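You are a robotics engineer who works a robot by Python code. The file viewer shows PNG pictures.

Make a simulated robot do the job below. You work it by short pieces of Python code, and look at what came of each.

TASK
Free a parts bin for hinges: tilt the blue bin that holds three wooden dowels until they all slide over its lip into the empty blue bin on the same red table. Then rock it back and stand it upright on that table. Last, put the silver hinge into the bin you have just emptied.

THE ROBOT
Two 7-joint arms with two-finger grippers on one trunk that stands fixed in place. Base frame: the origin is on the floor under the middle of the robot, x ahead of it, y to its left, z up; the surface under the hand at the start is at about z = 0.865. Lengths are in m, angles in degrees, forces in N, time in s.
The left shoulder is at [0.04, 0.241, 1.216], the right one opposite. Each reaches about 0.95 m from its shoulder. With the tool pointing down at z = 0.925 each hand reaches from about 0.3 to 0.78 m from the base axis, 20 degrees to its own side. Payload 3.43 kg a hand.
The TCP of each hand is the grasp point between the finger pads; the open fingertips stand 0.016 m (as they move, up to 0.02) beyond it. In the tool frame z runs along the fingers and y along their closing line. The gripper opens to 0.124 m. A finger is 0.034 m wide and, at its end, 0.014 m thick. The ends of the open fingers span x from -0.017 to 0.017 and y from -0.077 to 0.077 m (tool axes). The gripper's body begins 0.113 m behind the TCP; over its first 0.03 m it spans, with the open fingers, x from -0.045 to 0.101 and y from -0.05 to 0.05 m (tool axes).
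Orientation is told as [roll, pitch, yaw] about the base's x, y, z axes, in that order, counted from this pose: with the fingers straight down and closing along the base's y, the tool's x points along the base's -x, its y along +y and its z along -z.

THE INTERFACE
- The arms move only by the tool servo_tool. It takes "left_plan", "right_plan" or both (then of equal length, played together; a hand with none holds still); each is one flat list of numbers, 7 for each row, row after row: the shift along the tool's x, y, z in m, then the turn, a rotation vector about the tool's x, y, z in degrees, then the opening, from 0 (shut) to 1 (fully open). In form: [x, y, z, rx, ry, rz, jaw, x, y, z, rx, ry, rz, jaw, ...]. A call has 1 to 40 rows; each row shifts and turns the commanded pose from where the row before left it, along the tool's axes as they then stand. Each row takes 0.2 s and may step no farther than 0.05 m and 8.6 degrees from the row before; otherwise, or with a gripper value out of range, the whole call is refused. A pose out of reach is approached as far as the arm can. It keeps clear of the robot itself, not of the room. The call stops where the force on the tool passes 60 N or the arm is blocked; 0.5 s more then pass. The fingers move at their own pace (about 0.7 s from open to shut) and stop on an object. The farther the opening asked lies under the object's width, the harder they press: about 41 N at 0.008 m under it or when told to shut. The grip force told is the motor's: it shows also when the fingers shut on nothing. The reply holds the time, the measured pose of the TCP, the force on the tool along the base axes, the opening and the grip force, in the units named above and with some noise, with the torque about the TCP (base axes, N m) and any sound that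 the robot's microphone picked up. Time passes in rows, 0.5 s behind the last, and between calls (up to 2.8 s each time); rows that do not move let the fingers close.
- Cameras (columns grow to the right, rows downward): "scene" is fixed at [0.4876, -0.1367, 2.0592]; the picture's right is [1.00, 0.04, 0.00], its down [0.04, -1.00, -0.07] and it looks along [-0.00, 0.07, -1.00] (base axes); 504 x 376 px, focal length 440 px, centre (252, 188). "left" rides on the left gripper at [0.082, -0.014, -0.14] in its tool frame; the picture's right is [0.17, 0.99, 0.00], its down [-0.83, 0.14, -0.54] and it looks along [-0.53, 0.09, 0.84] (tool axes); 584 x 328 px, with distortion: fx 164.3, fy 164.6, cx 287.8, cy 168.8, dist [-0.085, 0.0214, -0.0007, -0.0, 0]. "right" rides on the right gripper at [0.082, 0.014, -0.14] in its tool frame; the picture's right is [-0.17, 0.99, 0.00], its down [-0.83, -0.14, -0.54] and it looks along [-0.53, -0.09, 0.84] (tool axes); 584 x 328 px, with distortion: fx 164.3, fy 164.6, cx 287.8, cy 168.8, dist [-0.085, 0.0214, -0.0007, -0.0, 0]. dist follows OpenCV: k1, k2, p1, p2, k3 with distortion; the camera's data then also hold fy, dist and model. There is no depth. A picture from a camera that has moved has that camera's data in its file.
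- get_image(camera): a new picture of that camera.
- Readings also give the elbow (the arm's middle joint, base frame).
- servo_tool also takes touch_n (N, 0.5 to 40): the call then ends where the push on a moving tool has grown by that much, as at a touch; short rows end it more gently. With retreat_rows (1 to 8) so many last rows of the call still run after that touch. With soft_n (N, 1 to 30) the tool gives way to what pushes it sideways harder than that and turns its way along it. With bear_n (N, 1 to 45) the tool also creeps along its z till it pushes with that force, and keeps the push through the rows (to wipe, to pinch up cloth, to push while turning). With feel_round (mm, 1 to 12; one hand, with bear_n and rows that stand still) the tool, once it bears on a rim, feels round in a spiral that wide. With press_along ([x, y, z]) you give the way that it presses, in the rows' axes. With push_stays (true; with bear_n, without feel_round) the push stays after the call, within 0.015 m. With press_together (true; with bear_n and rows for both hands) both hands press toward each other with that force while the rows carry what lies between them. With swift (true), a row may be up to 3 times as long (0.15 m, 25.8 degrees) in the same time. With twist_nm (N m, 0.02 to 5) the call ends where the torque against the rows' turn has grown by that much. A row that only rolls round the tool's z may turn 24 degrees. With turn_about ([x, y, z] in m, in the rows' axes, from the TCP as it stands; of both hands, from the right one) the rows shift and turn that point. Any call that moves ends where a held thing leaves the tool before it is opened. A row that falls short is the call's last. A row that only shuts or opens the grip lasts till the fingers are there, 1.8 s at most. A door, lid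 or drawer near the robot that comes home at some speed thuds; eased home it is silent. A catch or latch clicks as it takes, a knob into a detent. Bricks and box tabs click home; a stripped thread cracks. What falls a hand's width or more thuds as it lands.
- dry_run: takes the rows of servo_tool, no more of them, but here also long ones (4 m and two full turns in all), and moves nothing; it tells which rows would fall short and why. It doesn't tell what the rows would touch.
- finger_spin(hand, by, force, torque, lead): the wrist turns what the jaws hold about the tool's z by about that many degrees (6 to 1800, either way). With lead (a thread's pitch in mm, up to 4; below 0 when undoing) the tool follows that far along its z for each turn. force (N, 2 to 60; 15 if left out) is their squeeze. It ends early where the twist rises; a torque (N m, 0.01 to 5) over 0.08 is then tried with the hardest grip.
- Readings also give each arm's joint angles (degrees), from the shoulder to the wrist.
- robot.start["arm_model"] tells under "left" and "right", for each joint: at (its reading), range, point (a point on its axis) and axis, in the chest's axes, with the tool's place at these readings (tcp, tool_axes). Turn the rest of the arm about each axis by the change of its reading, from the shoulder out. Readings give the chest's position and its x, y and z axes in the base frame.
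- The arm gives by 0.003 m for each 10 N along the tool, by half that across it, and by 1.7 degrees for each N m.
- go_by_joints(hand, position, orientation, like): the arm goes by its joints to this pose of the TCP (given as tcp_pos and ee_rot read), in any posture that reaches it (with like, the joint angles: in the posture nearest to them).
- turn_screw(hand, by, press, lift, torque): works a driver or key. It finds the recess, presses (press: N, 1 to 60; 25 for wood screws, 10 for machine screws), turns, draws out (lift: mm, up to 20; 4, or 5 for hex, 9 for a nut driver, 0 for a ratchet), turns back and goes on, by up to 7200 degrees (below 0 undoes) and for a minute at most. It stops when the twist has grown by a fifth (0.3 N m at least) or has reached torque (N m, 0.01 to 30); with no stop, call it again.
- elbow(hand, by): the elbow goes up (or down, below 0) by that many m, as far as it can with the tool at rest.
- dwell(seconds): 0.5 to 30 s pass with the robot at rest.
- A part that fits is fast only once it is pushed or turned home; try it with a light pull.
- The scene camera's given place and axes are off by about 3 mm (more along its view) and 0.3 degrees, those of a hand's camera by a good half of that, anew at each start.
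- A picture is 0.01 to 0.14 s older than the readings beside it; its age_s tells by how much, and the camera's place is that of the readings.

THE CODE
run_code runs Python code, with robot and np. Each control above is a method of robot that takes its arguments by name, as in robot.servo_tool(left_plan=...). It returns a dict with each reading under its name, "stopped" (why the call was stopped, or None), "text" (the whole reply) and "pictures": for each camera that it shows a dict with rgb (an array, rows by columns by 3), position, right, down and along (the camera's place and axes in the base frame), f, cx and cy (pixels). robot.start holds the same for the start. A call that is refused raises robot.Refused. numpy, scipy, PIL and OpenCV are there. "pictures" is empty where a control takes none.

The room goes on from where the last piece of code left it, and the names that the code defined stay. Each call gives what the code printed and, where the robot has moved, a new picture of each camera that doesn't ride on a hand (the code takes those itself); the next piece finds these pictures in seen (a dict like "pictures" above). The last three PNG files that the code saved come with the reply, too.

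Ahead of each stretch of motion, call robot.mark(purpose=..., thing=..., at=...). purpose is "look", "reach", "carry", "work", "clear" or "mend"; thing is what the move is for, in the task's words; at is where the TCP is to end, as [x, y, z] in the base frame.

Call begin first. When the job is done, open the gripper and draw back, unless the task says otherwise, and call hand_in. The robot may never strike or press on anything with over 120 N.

Request:
begin()

```text
The code runs in /workdir/runs/start0.
clock: 0.0
left_tcp_pos: [0.3077, 0.144, 1.3732]
left_ee_rot: [-0.1, 0.0, 2.5]
left_force: [-0.7, -0.1, 0.6]
left_ft_torque: [-0.02, 0.0, 0.01]
left_opening: 0.124
left_grasp_force: 0.1
left_joint angles: [145.9, 36.3, -89.5, 101.2, -93.4, 143.9, -158.7]
left_elbow: [0.2161, 0.4327, 1.4729]
right_tcp_pos: [0.3269, -0.095, 1.3256]
right_ee_rot: [0.1, 0.1, 2.4]
right_force: [-0.1, -0.2, 0.6]
right_ft_torque: [-0.01, -0.02, 0.0]
right_opening: 0.124
right_grasp_force: 0.0
right_joint angles: [133.4, 30.5, -80.4, 104.2, -96.0, 137.7, -150.0]
right_elbow: [0.2769, -0.4, 1.4469]
chest position: [-0.0011, 0.0012, 1.2166]
chest axes: [[1.0, 0.0, 0.0], [0.0, 1.0, 0.0], [0.0, 0.0, 1.0]]
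at 0 s; pictures: scene
```

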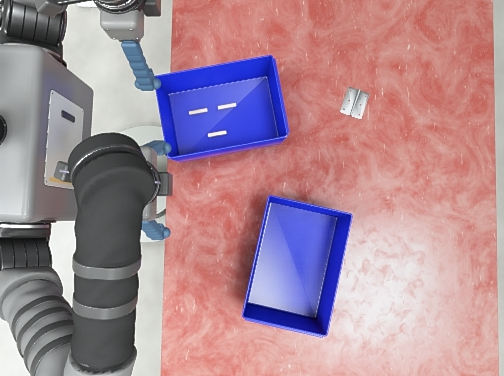

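```python
from PIL import Image
import cv2, json
print(robot.start.keys())
print(robot.start['arm_model'])
pics={}
for c in ['scene','left','right']:
    r=robot.get_image(camera=c)
    p=r['pictures'][c]
    pics[c]=p
    print(c,{k:v for k,v in p.items() if k!='rgb'})
    im=Image.fromarray(p['rgb']); 
    im=im.resize((im.width*3,im.height*3),Image.BICUBIC); im.save(f'{c}.png')
```

```text
dict_keys(['stopped', 'text', 'clock', 'left_tcp_pos', 'left_ee_rot', 'left_force', 'left_ft_torque', 'left_opening', 'left_grasp_force', 'left_joint angles', 'left_elbow', 'right_tcp_pos', 'right_ee_rot', 'right_force', 'right_ft_torque', 'right_opening', 'right_grasp_force', 'right_joint angles', 'right_elbow', 'chest position', 'chest axes', 'pictures', 'arm_model'])
{'left': {'at': [145.95, 36.35, -89.49, 101.2, -93.37, 143.88, -158.68], 'range': [[-66.0, 170.0], [-23.0, 147.0], [-147.0, 147.0], [2.0, 144.0], [-164.0, 164.0], [-164.0, 164.0], [-172.0, 172.0]], 'point': [[0.04, 0.1683, 0.0], [0.04, 0.2412, 0.0], [0.0896, 0.3064, 0.0733], [0.2153, 0.4332, 0.2599], [0.2557, 0.3501, 0.3214], [0.3079, 0.1453, 0.4021], [0.3079, 0.1452, 0.3471]], 'axis': [[0.0, -1.0, 0.0], [-0.8285, 0.0, 0.5599], [-0.451, -0.5926, -0.6673], [0.8314, -0.0071, -0.5556], [-0.2307, 0.9052, -0.3569], [0.2792, 0.8204, 0.4989], [0.0, 0.0016, 1.0]], 'slides': [False, False, False, False, False, False, False], 'tcp': [0.3079, 0.1449, 0.1571], 'tool_axes': [[-0.999, -0.0438, 0.0], [-0.0438, 0.999, -0.0015], [0.0, -0.0016, -1.0]]}, 'right': {'at': [133.42, 30.54, -80.41, 104.24, -95.99, 137.73, -150.0], 'range': [[-66.0, 170.0], [-23.0, 147.0], [-147.0, 147.0], [2.0, 144.0], [-164.0, 164.0], [-164.0, 164.0], [-172.0, 172.0]], 'point': [[0.04, -0.1684, 0.0], [0.04, -0.2413, 0.0], [0.1087, -0.2971, 0.065], [0.2769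, -0.4008, 0.2314], [0.3071, -0.3088, 0.2854], [0.327, -0.0942, 0.3545], [0.327, -0.0942, 0.2995]], 'axis': [[0.0, -1.0, 0.0], [0.6873, 0.0, -0.7264], [0.6256, -0.5082, 0.5919], [-0.7392, -0.1435, 0.658], [0.0879, 0.9481, 0.3055], [-0.4643, 0.7315, -0.4994], [-0.0003, 0.0009, -1.0]], 'slides': [False, False, False, False, False, False, False], 'tcp': [0.327, -0.094, 0.1095], 'tool_axes': [[-0.9991, -0.042, 0.0003], [-0.042, 0.9991, 0.0009], [-0.0003, 0.0009, -1.0]]}}
scene {'position': array([ 0.4876, -0.1367,  2.0592]), 'right': array([0.9993, 0.0373, 0.    ]), 'down': array([ 0.0372, -0.997 , -0.0685]), 'along': array([-0.0026,  0.0684, -0.9977]), 'f': 440.0, 'cx': 252.0, 'cy': 188.0, 'age_s': 0.036}
left {'position': array([0.2254, 0.1292, 1.5113]), 'right': array([-0.208 ,  0.9781, -0.001 ]), 'down': array([0.8241, 0.1758, 0.5386]), 'along': array([ 0.527 ,  0.1112, -0.8426]), 'f': 164.3, 'cx': 287.8, 'cy': 168.8, 'fy': 164.6, 'dist': array([-0.085 ,  0.0214, -0.0007, -0.    ,  0.    ]), 'model': 'radial', 'age_s': 0.042}
right {'position': array([ 0.2439, -0.0849,  1.4639]), 'right': array([0.123 , 0.9924, 0.0013]), 'down': array([ 0.8366, -0.1044,  0.5377]), 'along': array([ 0.5338, -0.0651, -0.8431]), 'f': 164.3, 'cx': 287.8, 'cy': 168.8, 'fy': 164.6, 'dist': array([-0.085 ,  0.0214, -0.0007, -0.    ,  0.    ]), 'model': 'radial', 'age_s': 0.043}
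at 0 s; pictures: scene.png, left.png, right.png
```

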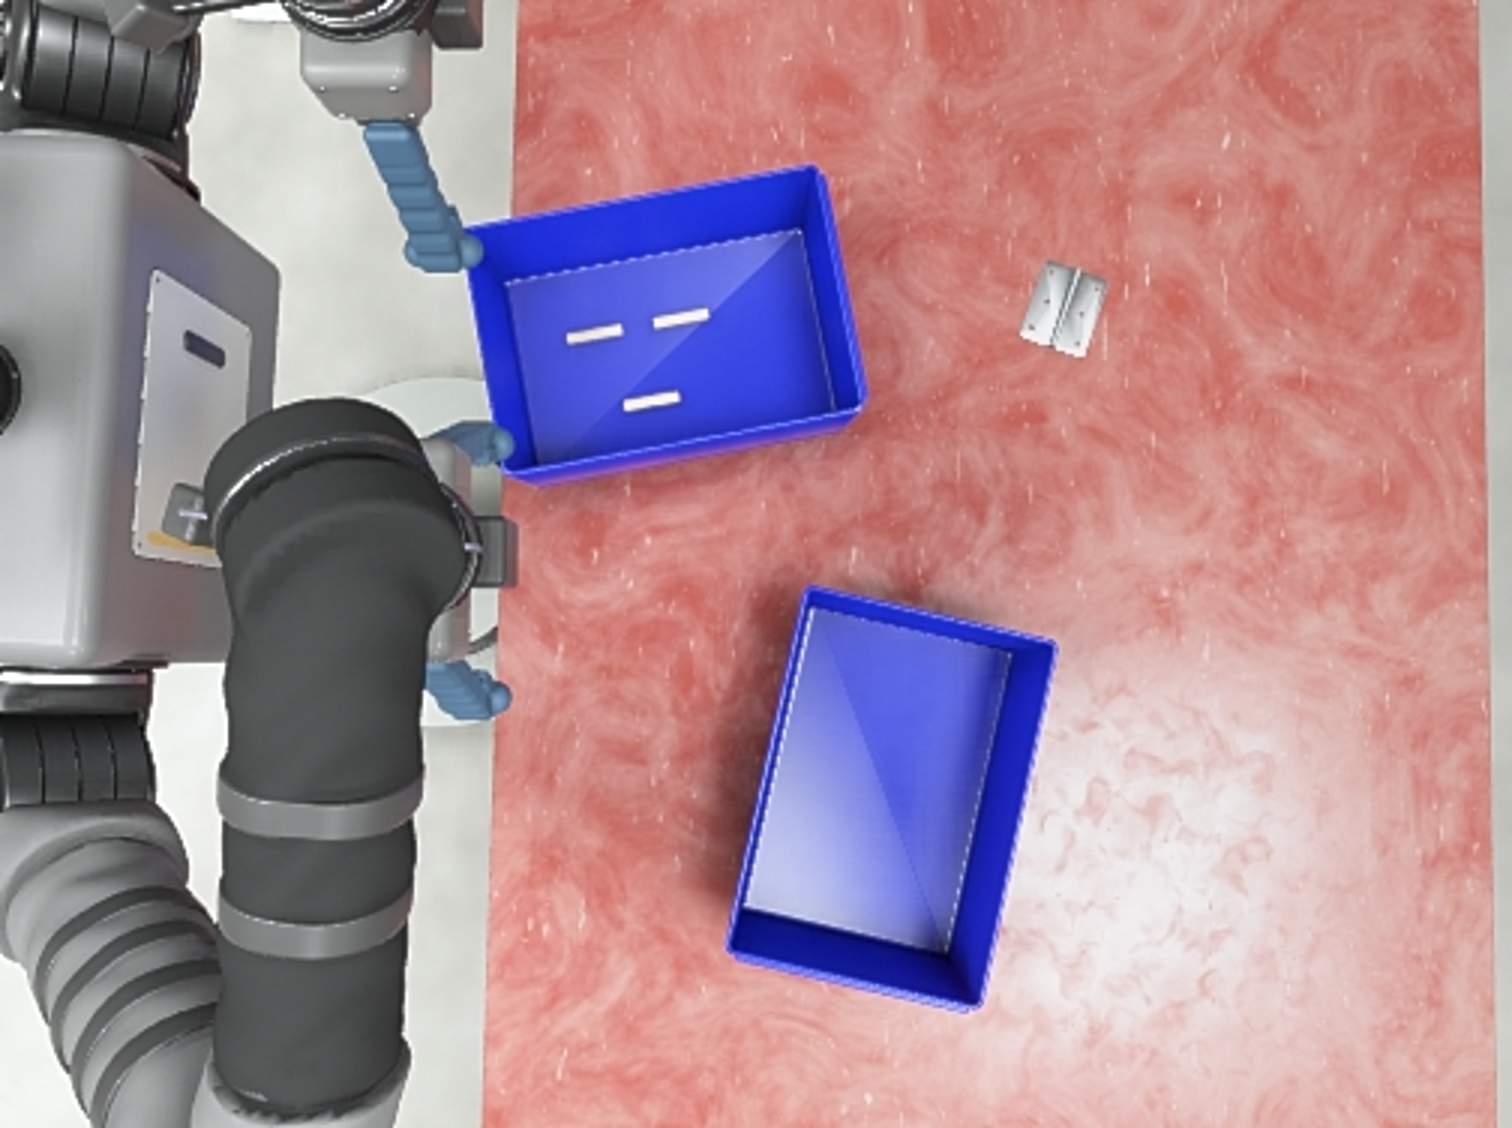

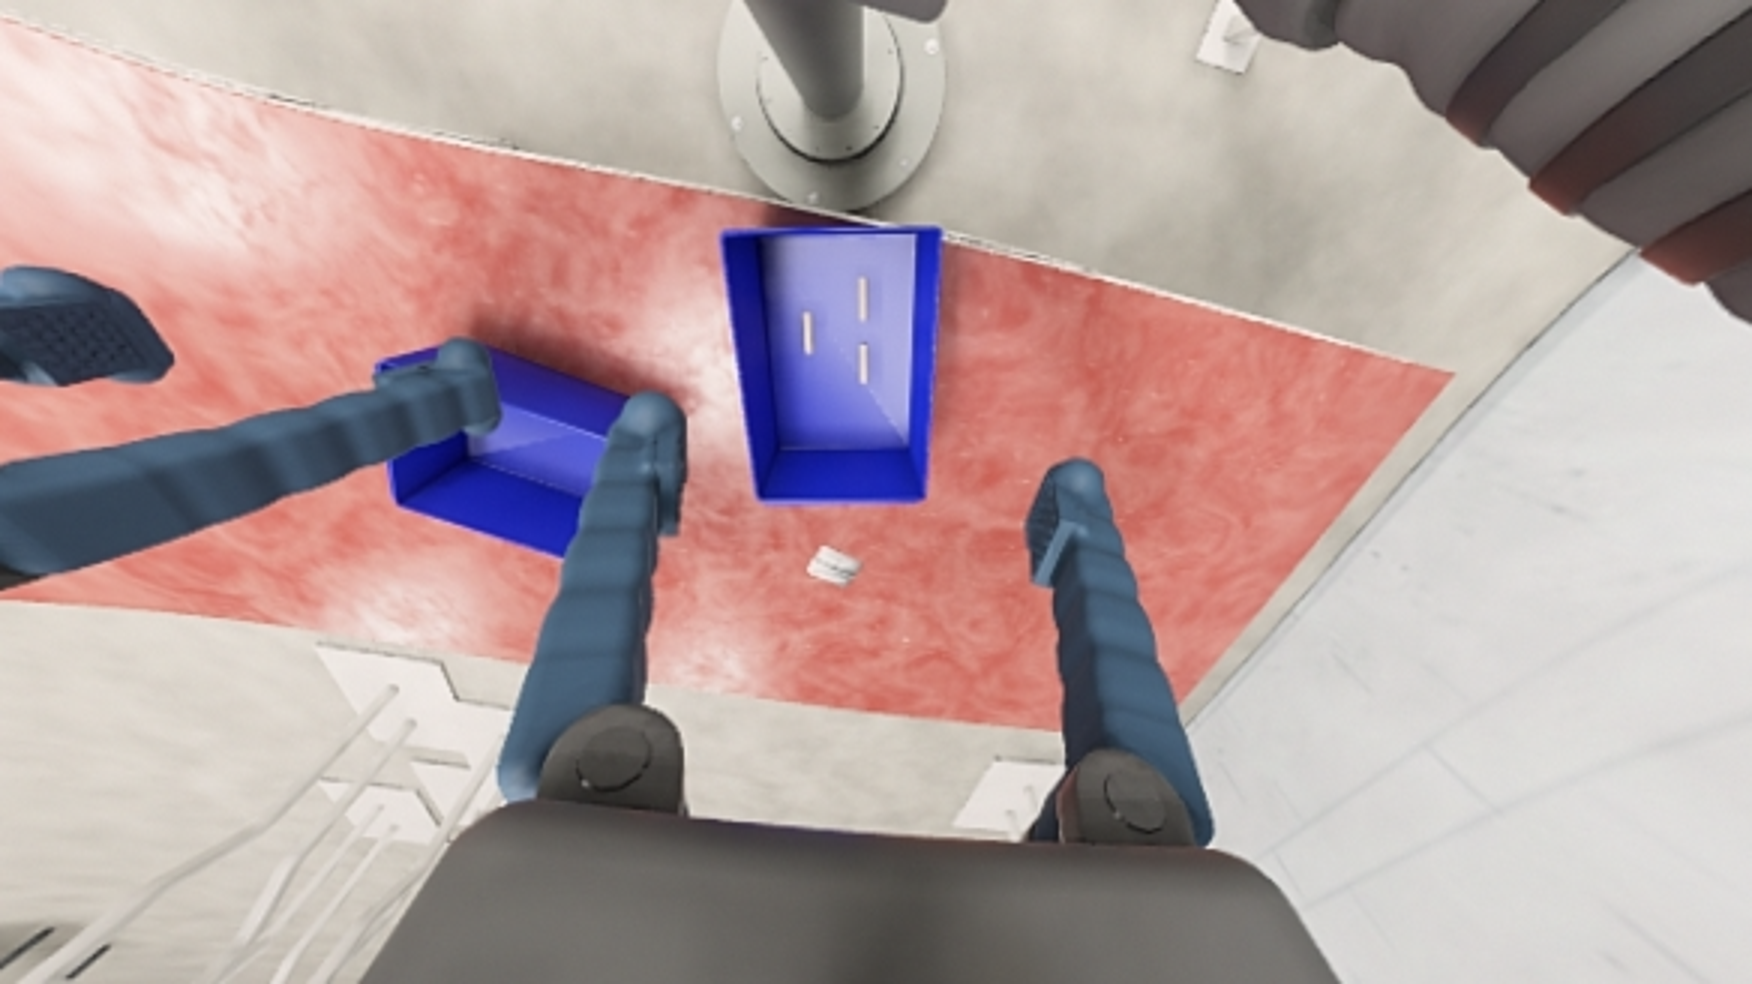

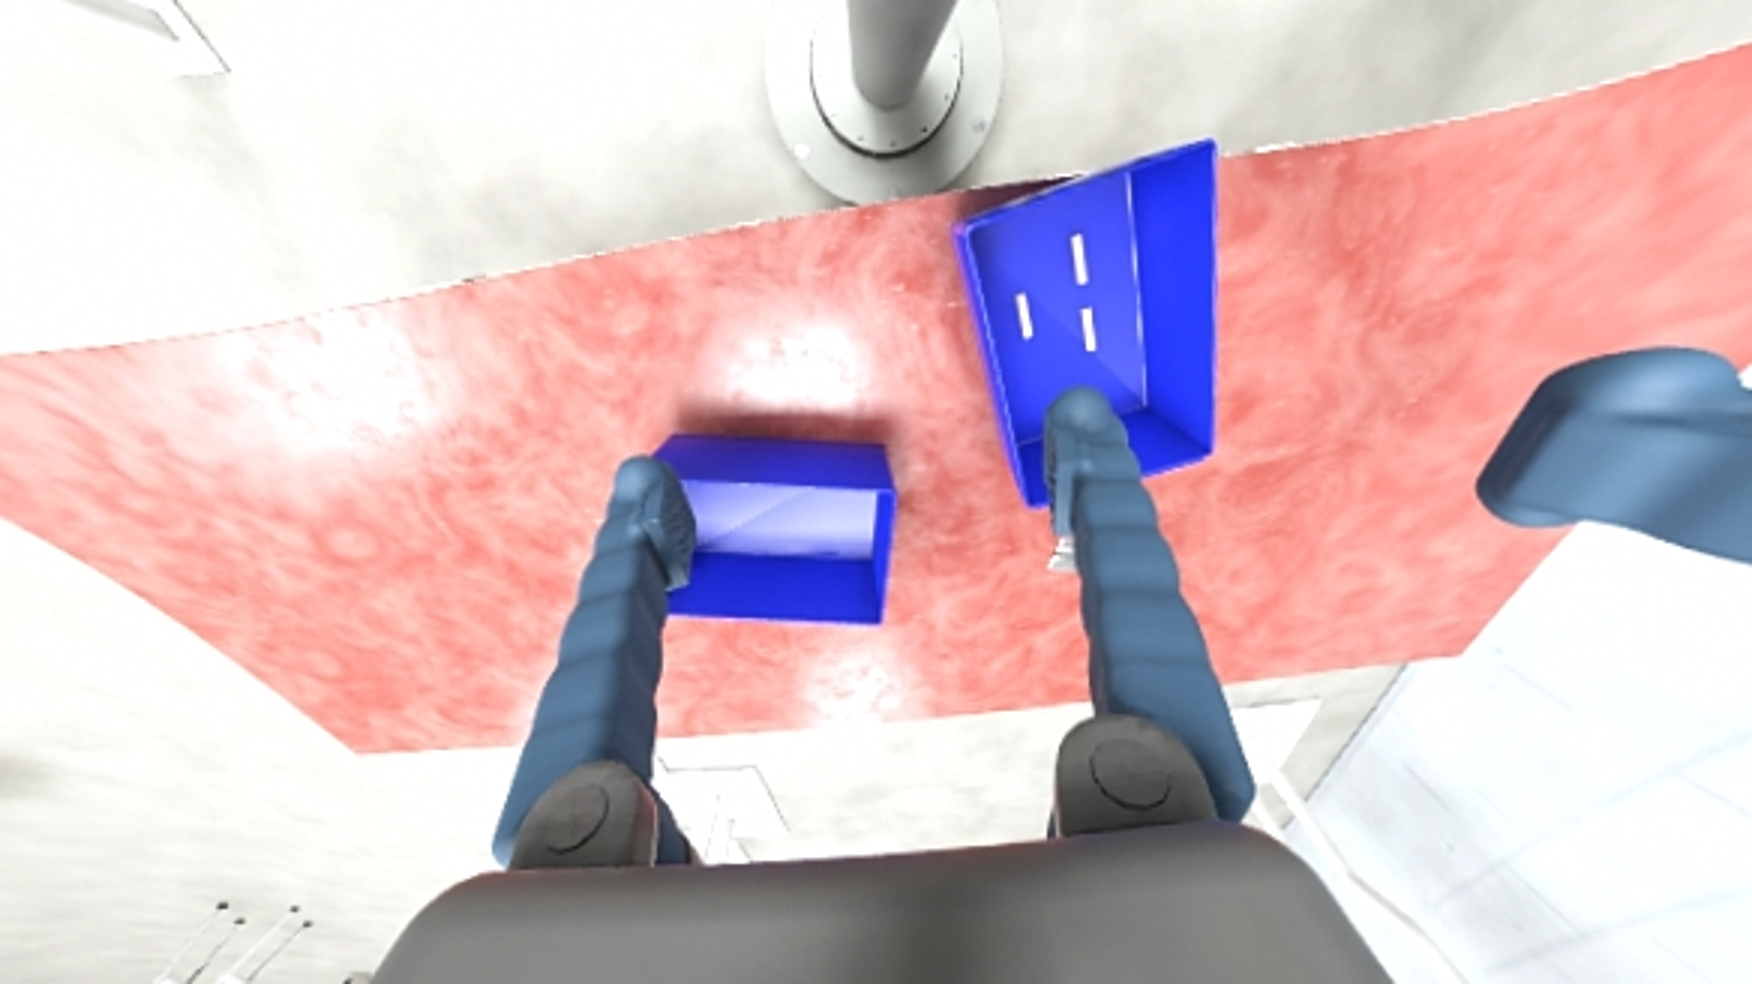

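```python
def ray(p,u,v):
    if 'dist' in p:
        K=np.array([[p['f'],0,p['cx']],[0,p['fy'],p['cy']],[0,0,1]])
        x,y=cv2.undistortPointsIter(np.array([[[u,v]]],float),K,np.array(p['dist']),None,None,(3,100,1e-9))[0,0]
    else:
        x=(u-p['cx'])/p['f']; y=(v-p['cy'])/p['f']
    d=np.array(p['along'])+x*np.array(p['right'])+y*np.array(p['down'])
    return np.array(p['position']),d/np.linalg.norm(d)
def proj(p,X):
    X=np.atleast_2d(X)-p['position']
    c=np.stack([X@p['right'],X@p['down'],X@p['along']],1)
    x=c[:,0]/c[:,2];y=c[:,1]/c[:,2]
    if 'dist' in p:
        k1,k2,p1,p2,k3=p['dist'];r2=x*x+y*y;s=1+k1*r2+k2*r2*r2+k3*r2**3
        x,y=x*s+2*p1*x*y+p2*(r2+2*x*x),y*s+p1*(r2+2*y*y)+2*p2*x*y
    return np.stack([p['f']*x+p['cx'],p.get('fy',p['f'])*y+p['cy']],1)
def tri(obs,s=3):
    A=np.zeros((3,3));b=np.zeros(3);rs=[]
    for p,u,v in obs:
        o,d=ray(p,u/s-0.5,v/s-0.5); M=np.eye(3)-np.outer(d,d);A+=M;b+=M@o;rs.append((o,M))
    X=np.linalg.solve(A,b)
    return X,[round(float(np.linalg.norm(M@(X-o))),4) for o,M in rs]
def onz(p,u,v,z,s=3):
    o,d=ray(p,u/s-0.5,v/s-0.5); return o+d*(z-o[2])/d[2]
S,L,R=pics['scene'],pics['left'],pics['right']
np.set_printoptions(precision=4,suppress=True)
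for n,o in dict(NL=[(S,466,228),(L,941,228),(R,1215,140)],FL=[(S,818,166),(L,926,502),(R,1213,455)],FR=[(S,867,408),(L,758,502),(R,1027,507)],NR=[(S,505,472),(L,722,230),(R,957,228)],
  fFL=[(S,801,231),(L,908,447),(R,1145,407)],fNL=[(S,509,283),(L,915,235),(R,1128,174)],
  d1=[(S,594,334),(L,863,299),(R,1079,259)],d2=[(S,681,318),(L,864,363),(R,1089,329)],d3=[(S,651,401),(L,808,333),(R,1024,316)],
  tNL=[(S,807,586),(R,895,488)],tFL=[(S,1058,641),(R,883,624)],tFR=[(S,982,1010),(L,397,505)],hinge=[(S,1064,309),(L,833,565)]).items():
    print(n,*tri(o))
def crop(p,u0,v0,u1,v1,s,name):
    im=Image.fromarray(p['rgb']).crop((u0,v0,u1,v1)); im.resize((im.width*s,im.height*s),Image.BICUBIC).save(name)
crop(S,145,45,305,170,9,'a.png');crop(S,230,185,365,345,7,'b.png');crop(S,330,80,380,130,16,'c.png')
```

```text
NL [0.231  0.2056 0.9878] [0.003, 0.0023, 0.0029]
FL [0.5227 0.269  0.9936] [0.0003, 0.0019, 0.0016]
FR [0.5695 0.0664 0.9887] [0.0029, 0.0021, 0.0029]
NR [ 0.2746 -0.0005  0.9816] [0.0069, 0.0016, 0.0067]
fFL [0.5137 0.2539 0.8653] [0.0019, 0.0008, 0.0016]
fNL [0.2467 0.1941 0.8664] [0.0024, 0.0012, 0.0013]
d1 [0.3273 0.149  0.8674] [0.0027, 0.0026, 0.0032]
d2 [0.406  0.1671 0.8677] [0.0024, 0.002, 0.0024]
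d3 [0.3823 0.0887 0.8691] [0.0028, 0.002, 0.003]
tNL [ 0.5254 -0.0817  0.9851] [0.0034, 0.0034]
tFL [ 0.7291 -0.1177  0.9923] [0.0022, 0.0022]
tFR [ 0.6743 -0.4094  0.9953] [0.001, 0.001]
hinge [0.7566 0.1892 0.862 ] [0.0035, 0.0035]
at 0 s; pictures: a.png, b.png, c.png
```

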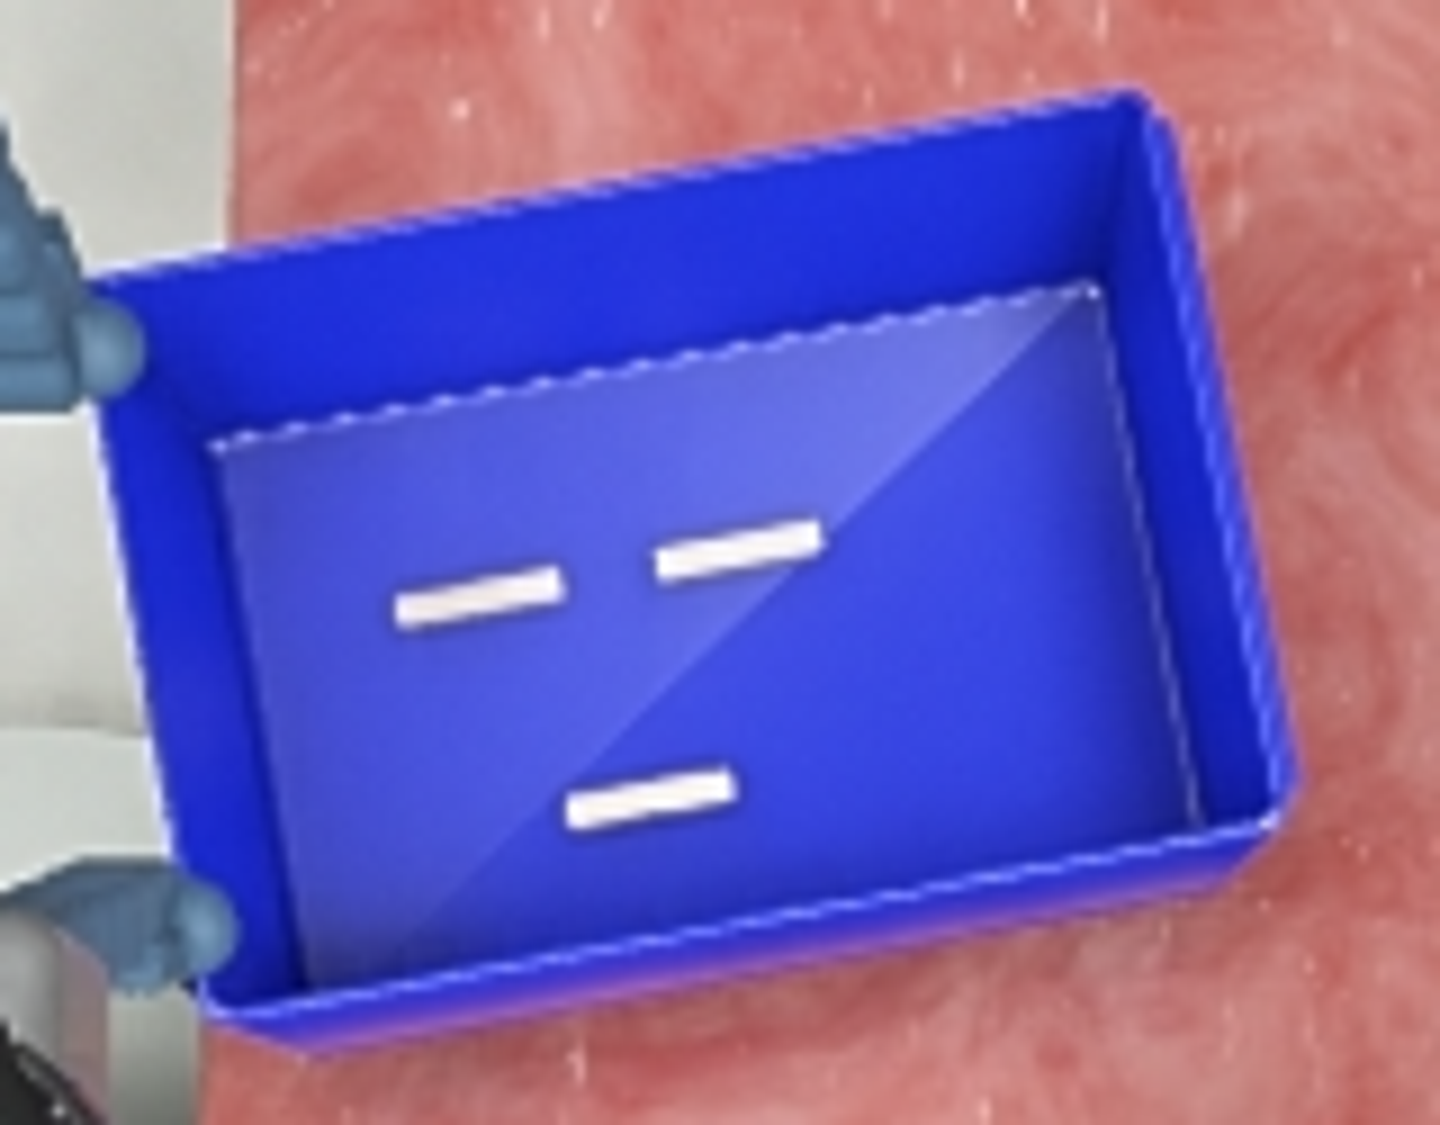

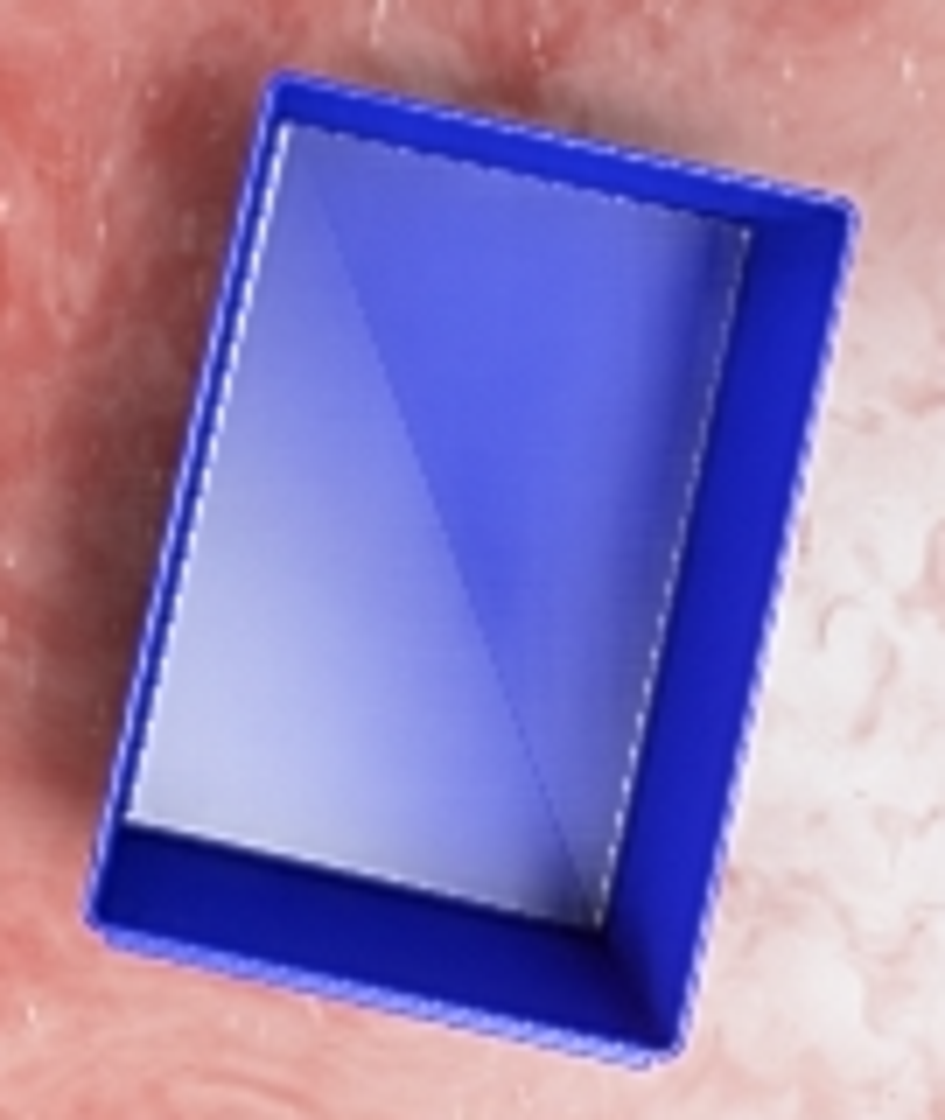

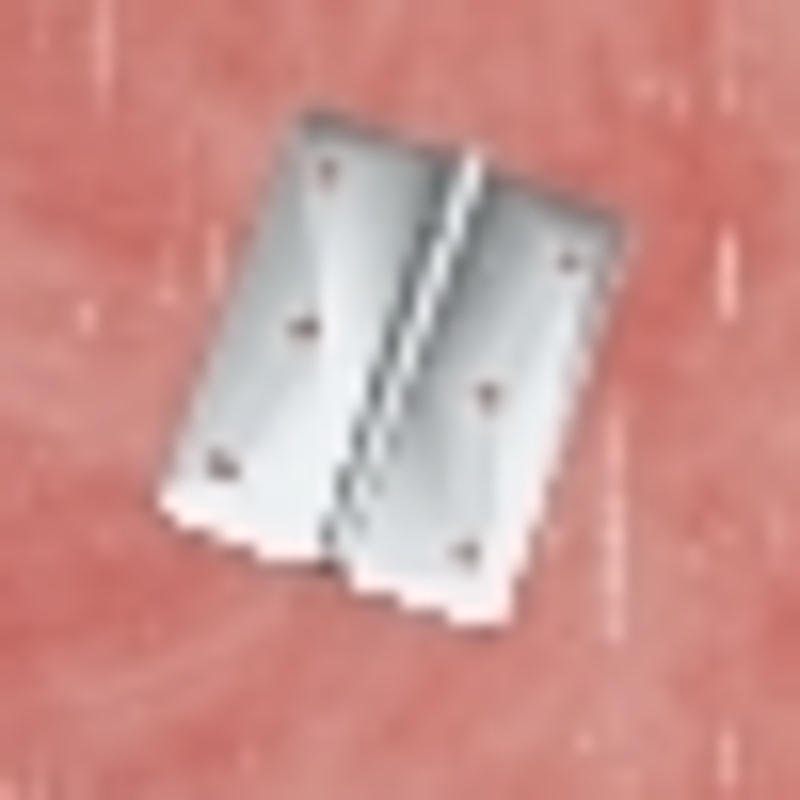

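```python
crop(L,225,60,330,205,9,'a.png');crop(R,305,35,420,180,9,'b.png');crop(R,205,130,310,220,12,'c.png')
```

```text
at 0 s; pictures: a.png, b.png, c.png
```

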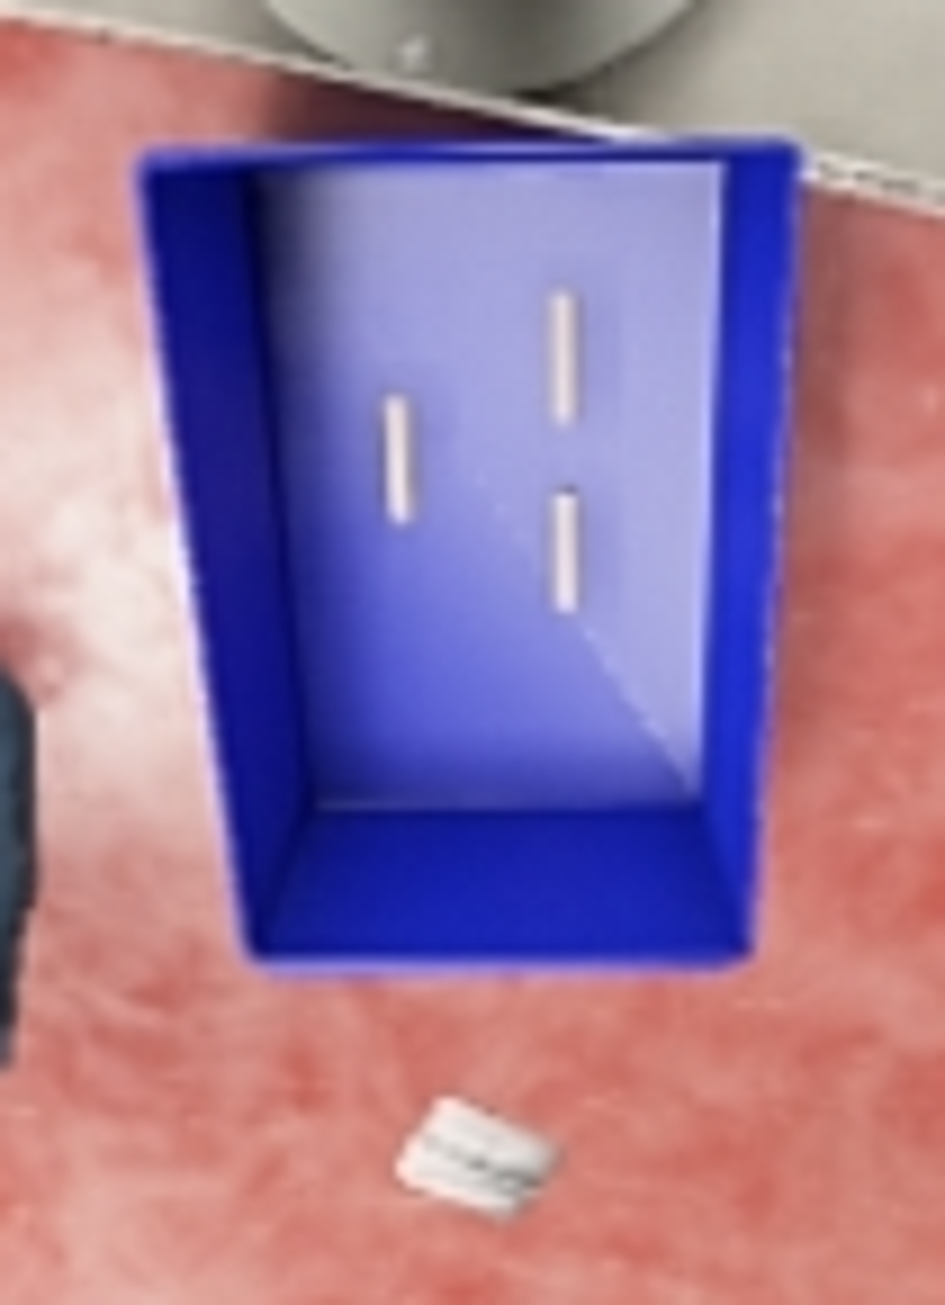

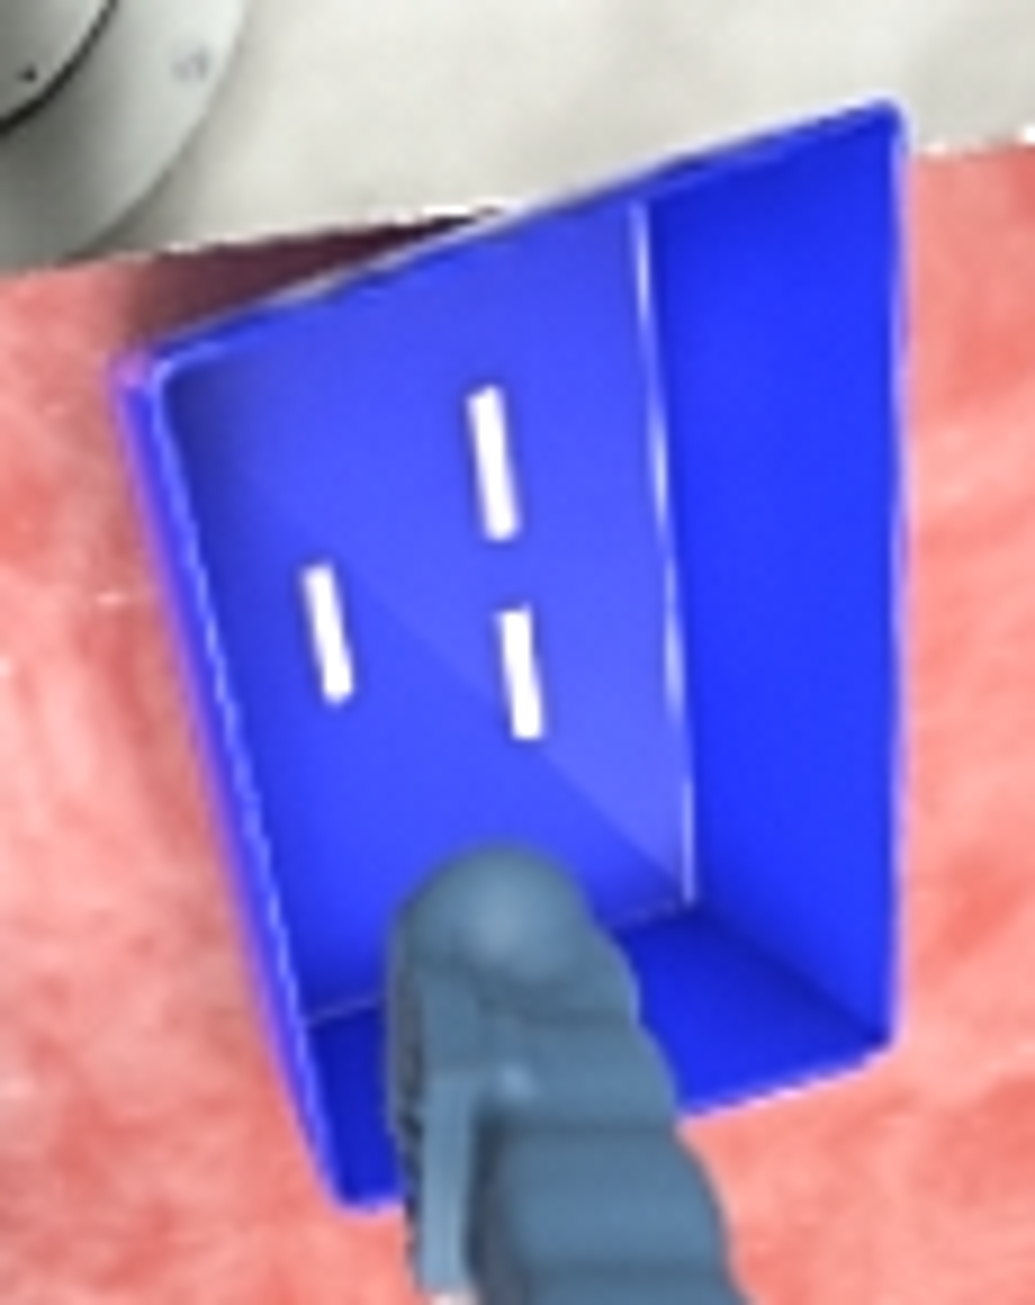

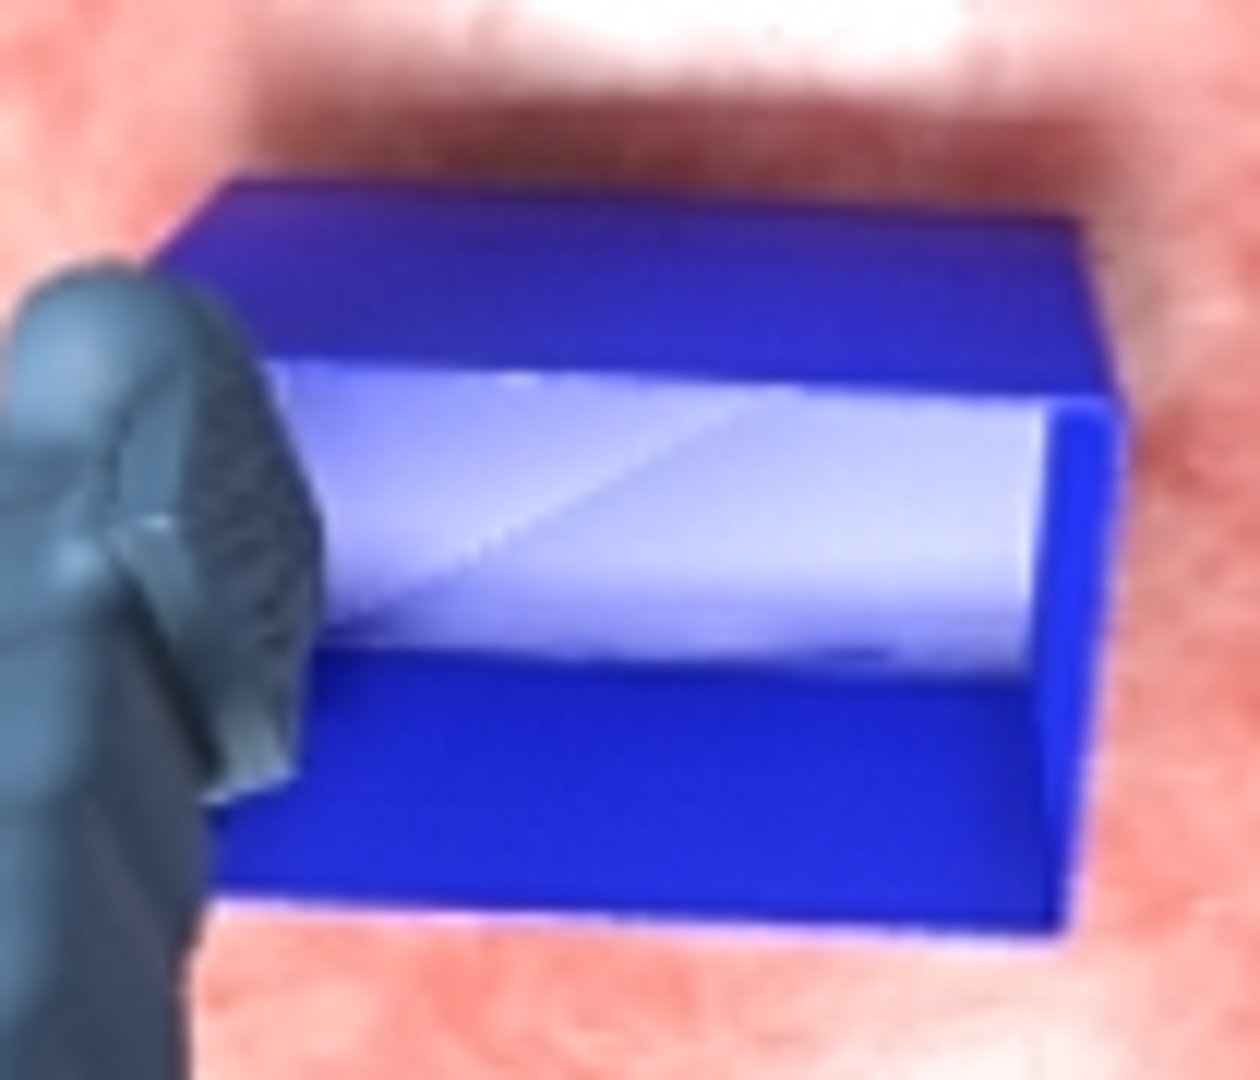

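```python
from scipy.optimize import least_squares
from scipy.spatial.transform import Rotation as Rot, Slerp
def P(off,s,u,v): return np.array([off[0]+u/s-0.5,off[1]+v/s-0.5])
# (bin, cam, kind, sa, sb, pixel)
ob=[]
def add(b,cam,off,s,l):
    for k,sa,sb,u,v in l: ob.append((b,cam,k,sa,sb,P(off,s,u,v)))
add(0,S,(145,45),9,[('r',1,1,1160,80),('r',1,-1,1305,815),('r',-1,-1,200,1025),('r',-1,1,65,280),('f',1,1,1098,287),('f',-1,1,215,445),('b',-1,-1,305,1060)])
add(0,L,(225,60),9,[('r',-1,-1,135,150),('r',-1,1,805,138),('r',1,1,755,970),('r',1,-1,245,972),('f',1,1,700,800),('f',1,-1,312,805)])
add(0,R,(305,35),9,[('r',-1,1,905,92),('r',-1,-1,152,362),('r',1,-1,335,1215),('r',1,1,900,1048),('f',1,1,692,900)])
add(1,S,(230,185),7,[('r',1,1,270,66),('r',1,-1,862,202),('r',-1,-1,677,1072),('r',-1,1,82,935),('f',1,1,285,122),('f',1,-1,750,230),('f',-1,-1,602,932),('f',-1,1,128,822)])
add(1,R,(205,130),12,[('r',1,1,1130,398),('r',1,-1,1070,942),('b',1,1,1080,218),('b',-1,1,232,178),('f',1,-1,1030,678)])
def corner(x,b,k,sa,sb):
    cx,cy,yw=x[3*b:3*b+3]; Lr,Wr,Lf,Wf,zr,zt=x[6:12]
    a,w,z={'r':(Lr/2,Wr/2,zr),'f':(Lf/2,Wf/2,zt+0.003),'b':(Lf/2+0.003,Wf/2+0.003,zt)}[k]
    return np.array([cx+np.cos(yw)*a*sa-np.sin(yw)*w*sb,cy+np.sin(yw)*a*sa+np.cos(yw)*w*sb,z])
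def camadj(p,d):
    q=dict(p); Rm=Rot.from_rotvec(d[3:]).as_matrix()
    q['position']=p['position']+d[:3]
    for k in('right','down','along'): q[k]=Rm@p[k]
    return q
def res(x):
    cams={id(S):camadj(S,x[12:18]),id(L):camadj(L,x[18:24]),id(R):camadj(R,x[24:30])}
    r=[(proj(cams[id(c)],corner(x,b,k,sa,sb))[0]-px)/0.5 for b,c,k,sa,sb,px in ob]
    sg=np.r_[[.003,.003,.005],[.004]*3,[.002]*3,[.004]*3,[.002]*3,[.004]*3]
    return np.r_[np.concatenate(r),x[12:30]/sg,(x[11]-0.865)/0.004]
x0=np.r_[0.4,0.135,0.21,0.6,-0.245,1.39,0.3,0.2,0.275,0.18,0.99,0.865,np.zeros(18)]
f=least_squares(res,x0,x_scale=0.01); X=f.x
print(X[:12],np.degrees(X[[2,5]]),np.sqrt(np.mean(f.fun**2))); print(X[12:].reshape(3,6))
Sc=camadj(S,X[12:18])
hc=[onz(Sc,330*16+u,80*16+v,X[11]+0.002,16) for u,v in [(298,105),(635,215),(505,635),(155,510)]]
hc=np.array(hc);print(hc,hc.mean(0),[ (np.linalg.norm(hc[i]-hc[i-1]),np.degrees(np.arctan2(*(hc[i]-hc[i-1])[[1,0]]))) for i in range(4)])
print('table edge',onz(Sc,517,0,X[11]),onz(Sc,483,1127,X[11]),onz(Sc,1478,0,X[11]))
```

```text
[ 0.3977  0.1335  0.22    0.5978 -0.2469  1.3844  0.3022  0.2085  0.2754
  0.1858  0.9976  0.864 ] [12.6059 79.319 ] 0.7086516684042794
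[[-0.0015  0.0004  0.0014 -0.0026  0.0006 -0.0023]
 [-0.001  -0.0009  0.0006 -0.0006  0.0015  0.0016]
 [ 0.0017  0.0007 -0.0006  0.0025 -0.0008 -0.0002]]
[[0.738  0.2338 0.866 ]
 [0.7964 0.2165 0.866 ]
 [0.7754 0.1424 0.866 ]
 [0.7148 0.162  0.866 ]] [0.7562 0.1887 0.866 ] [(np.float64(0.07538044818466808), np.float64(72.1432860834737)), (np.float64(0.06098040777673666), np.float64(-16.465245574789044)), (np.float64(0.07706348709017506), np.float64(-105.83835933678617)), (np.float64(0.063676761780424), np.float64(162.0043385683087))]
table edge [0.2392 0.4643 0.864 ] [ 0.2574 -0.5629  0.864 ] [1.1368 0.4954 0.864 ]
at 0 s; pictures: none, as the robot has not moved
```

```python
R0=np.diag([-1.,1,-1])
def rpy2R(e): return Rot.from_euler('xyz',e,degrees=True).as_matrix()@R0
def R2rpy(Rm): return Rot.from_matrix(Rm@R0.T).as_euler('xyz',degrees=True)
def Rz(a): return Rot.from_euler('z',a,degrees=True).as_matrix()
def Rx(a): return Rot.from_euler('x',a,degrees=True).as_matrix()
def Ry(a): return Rot.from_euler('y',a,degrees=True).as_matrix()
last=robot.start
def pose(h,r=None):
    r=r or last
    return np.array(r[h+'_tcp_pos'],float),rpy2R(r[h+'_ee_rot'])
def rows(p0,Ra,wps):
    out=[];p=p0;Rm=Ra
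    for q,Rq,j in wps:
        out.append(list(Rm.T@(q-p))+list(Rot.from_matrix(Rm.T@Rq).as_rotvec(degrees=True))+[float(j)])
        p,Rm=q,Rq
    return np.array(out)
def flat(a): return [float(v) for v in np.array(a).ravel()]
def info(rw): print('rows',len(rw),'max step',np.linalg.norm(rw[:,:3],axis=1).max().round(4),'max turn',np.linalg.norm(rw[:,3:6],axis=1).max().round(2))
ZT=0.864;H=0.133;WR=0.102;WB=0.096;LR=0.151;LB=0.141
src_c=np.array([0.3977,0.1335,ZT]);src_y=12.6
tg_c=np.array([0.5978,-0.2469,ZT]);tg_y=79.3
TAP=3.0
g_p=np.array([0,-0.100,H-0.035]); g_R=Rx(TAP)@R0     # tool in the bin frame
def tool_from_bin(c,Rb): return c+Rb@g_p,Rb@g_R
corn=np.array([[sa*LB,sb*WB,0] for sa in(1,-1) for sb in(1,-1)]+[[sa*LR,sb*(WR+.002),H] for sa in(1,-1) for sb in(1,-1)])
def sm(t): t=np.clip(t,0,1); return t*t*(3-2*t)
def pour_bin(th,clear=0.028):
    Rb=Rz(tg_y)@Rx(-th)
    # lip's place across the empty bin
    lb=-0.035+0.135*(1-sm(th/90.))
    lip=tg_c+Rz(tg_y)@np.array([0.008,lb,0])
    c=lip-Rb@np.array([0,WR,H])
    c[2]+=ZT+H+clear-(c+corn@Rb.T)[:,2].min()
    return c,Rb
pg,Rg=tool_from_bin(src_c,Rz(src_y)); print(pg,R2rpy(Rg),Rg[:,2])
w=[(pg+[0,0,0.1],Rg,0.45),(pg,Rg,0.45),(pg+[0.01,-0.01,0.15],Rg,0)]
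for th in (0,20,40,60,75,90,100,110,120,130):
    p,Rm=tool_from_bin(*pour_bin(th)); w.append((p,Rm,0)); print(th,p,R2rpy(Rm))
r=robot.dry_run(right_plan=flat(rows(*pose('right'),w))); print(r['text'])
# hinge
hin=np.array([0.7562,0.1887,ZT]);
for tilt in (10,15,20,25):
    Rh=Rz(-17)@Ry(-tilt)@R0
    r=robot.dry_run(left_plan=flat(rows(*pose('left'),[(hin+[0,0,0.018]-0.08*Rh[:,2],Rh,1),(hin+[0,0,0.016],Rh,1)])));print(tilt,Rh[:,2],r['text'])
```

```text
[0.4195 0.0359 0.962 ] [ 3.   0.  12.6] [-0.0114  0.0511 -0.9986]
0 [ 0.6995 -0.258   1.123 ] [ 3.   0.  79.3]
20 [ 0.716  -0.2611  1.1841] [-17.    0.   79.3]
40 [ 0.7305 -0.2638  1.2261] [-37.    0.   79.3]
60 [ 0.7283 -0.2634  1.2437] [-57.    0.   79.3]
75 [ 0.7084 -0.2597  1.2397] [-72.    0.   79.3]
90 [ 0.6681 -0.252   1.229 ] [-87.   -0.   79.3]
100 [ 0.6331 -0.2454  1.232 ] [-97.    0.   79.3]
110 [ 0.5981 -0.2388  1.2287] [-107.     0.    79.3]
120 [ 0.5642 -0.2324  1.2192] [-117.     0.    79.3]
130 [ 0.5324 -0.2264  1.2038] [-127.     0.    79.3]
right hand would fall short: row 4, 5, 6, 7, 8, 9, 10, 11, 12, 13 (row 4: joint 7 at its end (1 is at the shoulder); short by 0.295 m and 50.0 degrees; another posture of the arm reaches the last pose)
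10 [ 0.1661 -0.0508 -0.9848] left hand would fall short: row 1, 2 (row 1: joint 7 at its end (1 is at the shoulder); short by 0.153 m and 6.0 degrees; another posture of the arm reaches the last pose)
15 [ 0.2475 -0.0757 -0.9659] left hand would fall short: row 1, 2 (row 1: joint 7 at its end (1 is at the shoulder); short by 0.086 m and 3.0 degrees; another posture of the arm reaches the last pose)
20 [ 0.3271 -0.1    -0.9397] left hand would fall short: row 1, 2 (row 1: joint 7 at its end (1 is at the shoulder); short by 0.014 m and 1.0 degrees; another posture of the arm reaches the last pose)
25 [ 0.4042 -0.1236 -0.9063] every row is in reach
at 0 s; pictures: scene
```

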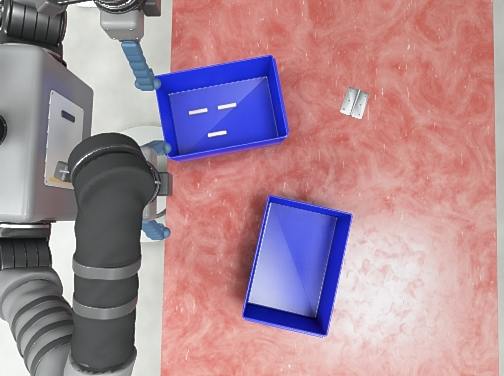

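```python
g_R=Rx(TAP)@Rz(180)@R0
pg,Rg=tool_from_bin(src_c,Rz(src_y)); print(pg,R2rpy(Rg),Rg[:,2])
p0,Ra=pose('right')
w=[(np.array([0.40,-0.06,1.18]),Rz(-80)@R0,0.7),(pg+[0,0,0.1],Rg,0.45),(pg,Rg,0.45),(pg+[0.01,-0.01,0.15],Rg,0)]
for th in (0,20,40,60,75,90,100,110,120,130):
    p,Rm=tool_from_bin(*pour_bin(th)); w.append((p,Rm,0))
r=robot.dry_run(right_plan=flat(rows(*pose('right'),w))); print(r['text']); print(r.keys())
for tilt in (5,10,15,20,25):
    Rh=Rz(-17)@Ry(-tilt)@Rz(180)@R0
    r=robot.dry_run(left_plan=flat(rows(*pose('left'),[(np.array([0.5,0.2,1.2]),Rz(80)@R0,1),(hin+[0,0,0.018]-0.08*Rh[:,2],Rh,1),(hin+[0,0,0.016],Rh,1)])));print(tilt,Rh[:,2],r['text'])
AM=robot.start['arm_model'];CH=np.array(robot.start['chest position'])
def fk(h,q):
    m=AM[h];Rm=np.eye(3);t=np.zeros(3);pts=[]
    for i in range(7):
        pt=np.array(m['point'][i]);pts.append(Rm@pt+t+CH)
        ax=np.array(m['axis'][i]);Ri=Rot.from_rotvec(ax/np.linalg.norm(ax)*np.radians(q[i]-m['at'][i])).as_matrix()
        t=t+Rm@(pt-Ri@pt);Rm=Rm@Ri
    return Rm@np.array(m['tcp'])+t+CH,Rm@np.array(m['tool_axes']).T,pts
def ik(h,p,Rm,q0,wq=0.0005):
    rg=np.array(AM[h]['range'])
    def f(q):
        a,B,_=fk(h,q); return np.r_[(a-p)*10,Rot.from_matrix(B@Rm.T).as_rotvec()*2,(q-q0)*wq]
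    s=least_squares(f,np.clip(q0,rg[:,0]+.1,rg[:,1]-.1),bounds=(rg[:,0],rg[:,1])); return s.x,np.linalg.norm(s.fun[:6])
q=np.array(AM['right']['at'])
for p,Rm,j in w:
    q,e=ik('right',p,Rm,q);print(p,q.round(0),round(e,3),fk('right',q)[2][3],fk('right',q)[2][5])
```

```text
[0.4195 0.0359 0.962 ] [  -3.    -0.  -167.4] [-0.0114  0.0511 -0.9986]
right hand would fall short: row 10, 11, 12, 13, 14 (row 10: joint 3, 5 at its end (1 is at the shoulder); short by 0.032 m and 12.0 degrees; another posture of the arm reaches the last pose)
dict_keys(['stopped', 'text', 'right hand would fall short', 'pictures'])
5 [ 0.0833 -0.0255 -0.9962] every row is in reach
10 [ 0.1661 -0.0508 -0.9848] every row is in reach
15 [ 0.2475 -0.0757 -0.9659] every row is in reach
20 [ 0.3271 -0.1    -0.9397] every row is in reach
25 [ 0.4042 -0.1236 -0.9063] every row is in reach
[ 0.4  -0.06  1.18] [ 106.   26.  -74.  110. -118.  135.  -62.] 0.001 [ 0.3645 -0.3753  1.3206] [ 0.4    -0.0599  1.425 ]
[0.4195 0.0359 1.062 ] [  80.   10.  -64.  105. -153.  148.   20.] 0.001 [ 0.4009 -0.2788  1.1658] [0.4224 0.0235 1.3067]
[0.4195 0.0359 0.962 ] [  68.   12.  -68.  107. -159.  139.   22.] 0.0 [ 0.3816 -0.288   1.0927] [0.4224 0.0235 1.2067]
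[0.4295 0.0259 1.112 ] [  86.   11.  -63.  102. -149.  150.   16.] 0.0 [ 0.4037 -0.2841  1.2074] [0.4323 0.0135 1.3567]
[ 0.6995 -0.258   1.123 ] [ 101.   17.  -85.   32. -140.  135. -114.] 0.005 [ 0.391  -0.3157  1.2901] [ 0.7113 -0.2602  1.3676]
[ 0.716  -0.2611  1.1841] [ 101.   28.  -74.   59. -147.  124.  -94.] 0.001 [ 0.369  -0.3841  1.2902] [ 0.6458 -0.2477  1.4185]
[ 0.7305 -0.2638  1.2261] [  98.   34.  -68.   78. -156.  114.  -80.] 0.0 [ 0.3531 -0.423   1.271 ] [ 0.5857 -0.2363  1.4217]
[ 0.7283 -0.2634  1.2437] [  97.   42.  -73.   96. -164.  100.  -60.] 0.001 [ 0.3265 -0.4651  1.2585] [ 0.5265 -0.2252  1.3772]
[ 0.7084 -0.2597  1.2397] [ 126.   44. -121.  110. -164.   77.  -17.] 0.005 [ 0.2755 -0.475   1.3713] [ 0.4797 -0.2164  1.316 ]
[ 0.6681 -0.252   1.229 ] [ 145.   28. -147.  118. -164.   75.   12.] 0.408 [ 0.2496 -0.3949  1.4749] [ 0.4403 -0.186   1.297 ]
[ 0.6331 -0.2454  1.232 ] [ 148.   21. -147.  124. -164.   87.   16.] 0.706 [ 0.2443 -0.3543  1.4992] [ 0.407  -0.1483  1.2924]
[ 0.5981 -0.2388  1.2287] [ 150.    9. -147.  128. -164.  103.   23.] 0.956 [ 0.246  -0.2776  1.5179] [ 0.3698 -0.0995  1.2637]
[ 0.5642 -0.2324  1.2192] [ 150.   -6. -147.  133. -164.  119.   33.] 1.129 [ 0.244  -0.1869  1.5169] [ 0.325  -0.0645  1.2167]
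[ 0.5324 -0.2264  1.2038] [ 149.  -19. -147.  138. -164.  133.   43.] 1.244 [ 0.2375 -0.1058  1.4952] [ 0.2802 -0.0528  1.1681]
at 0 s; pictures: scene
```

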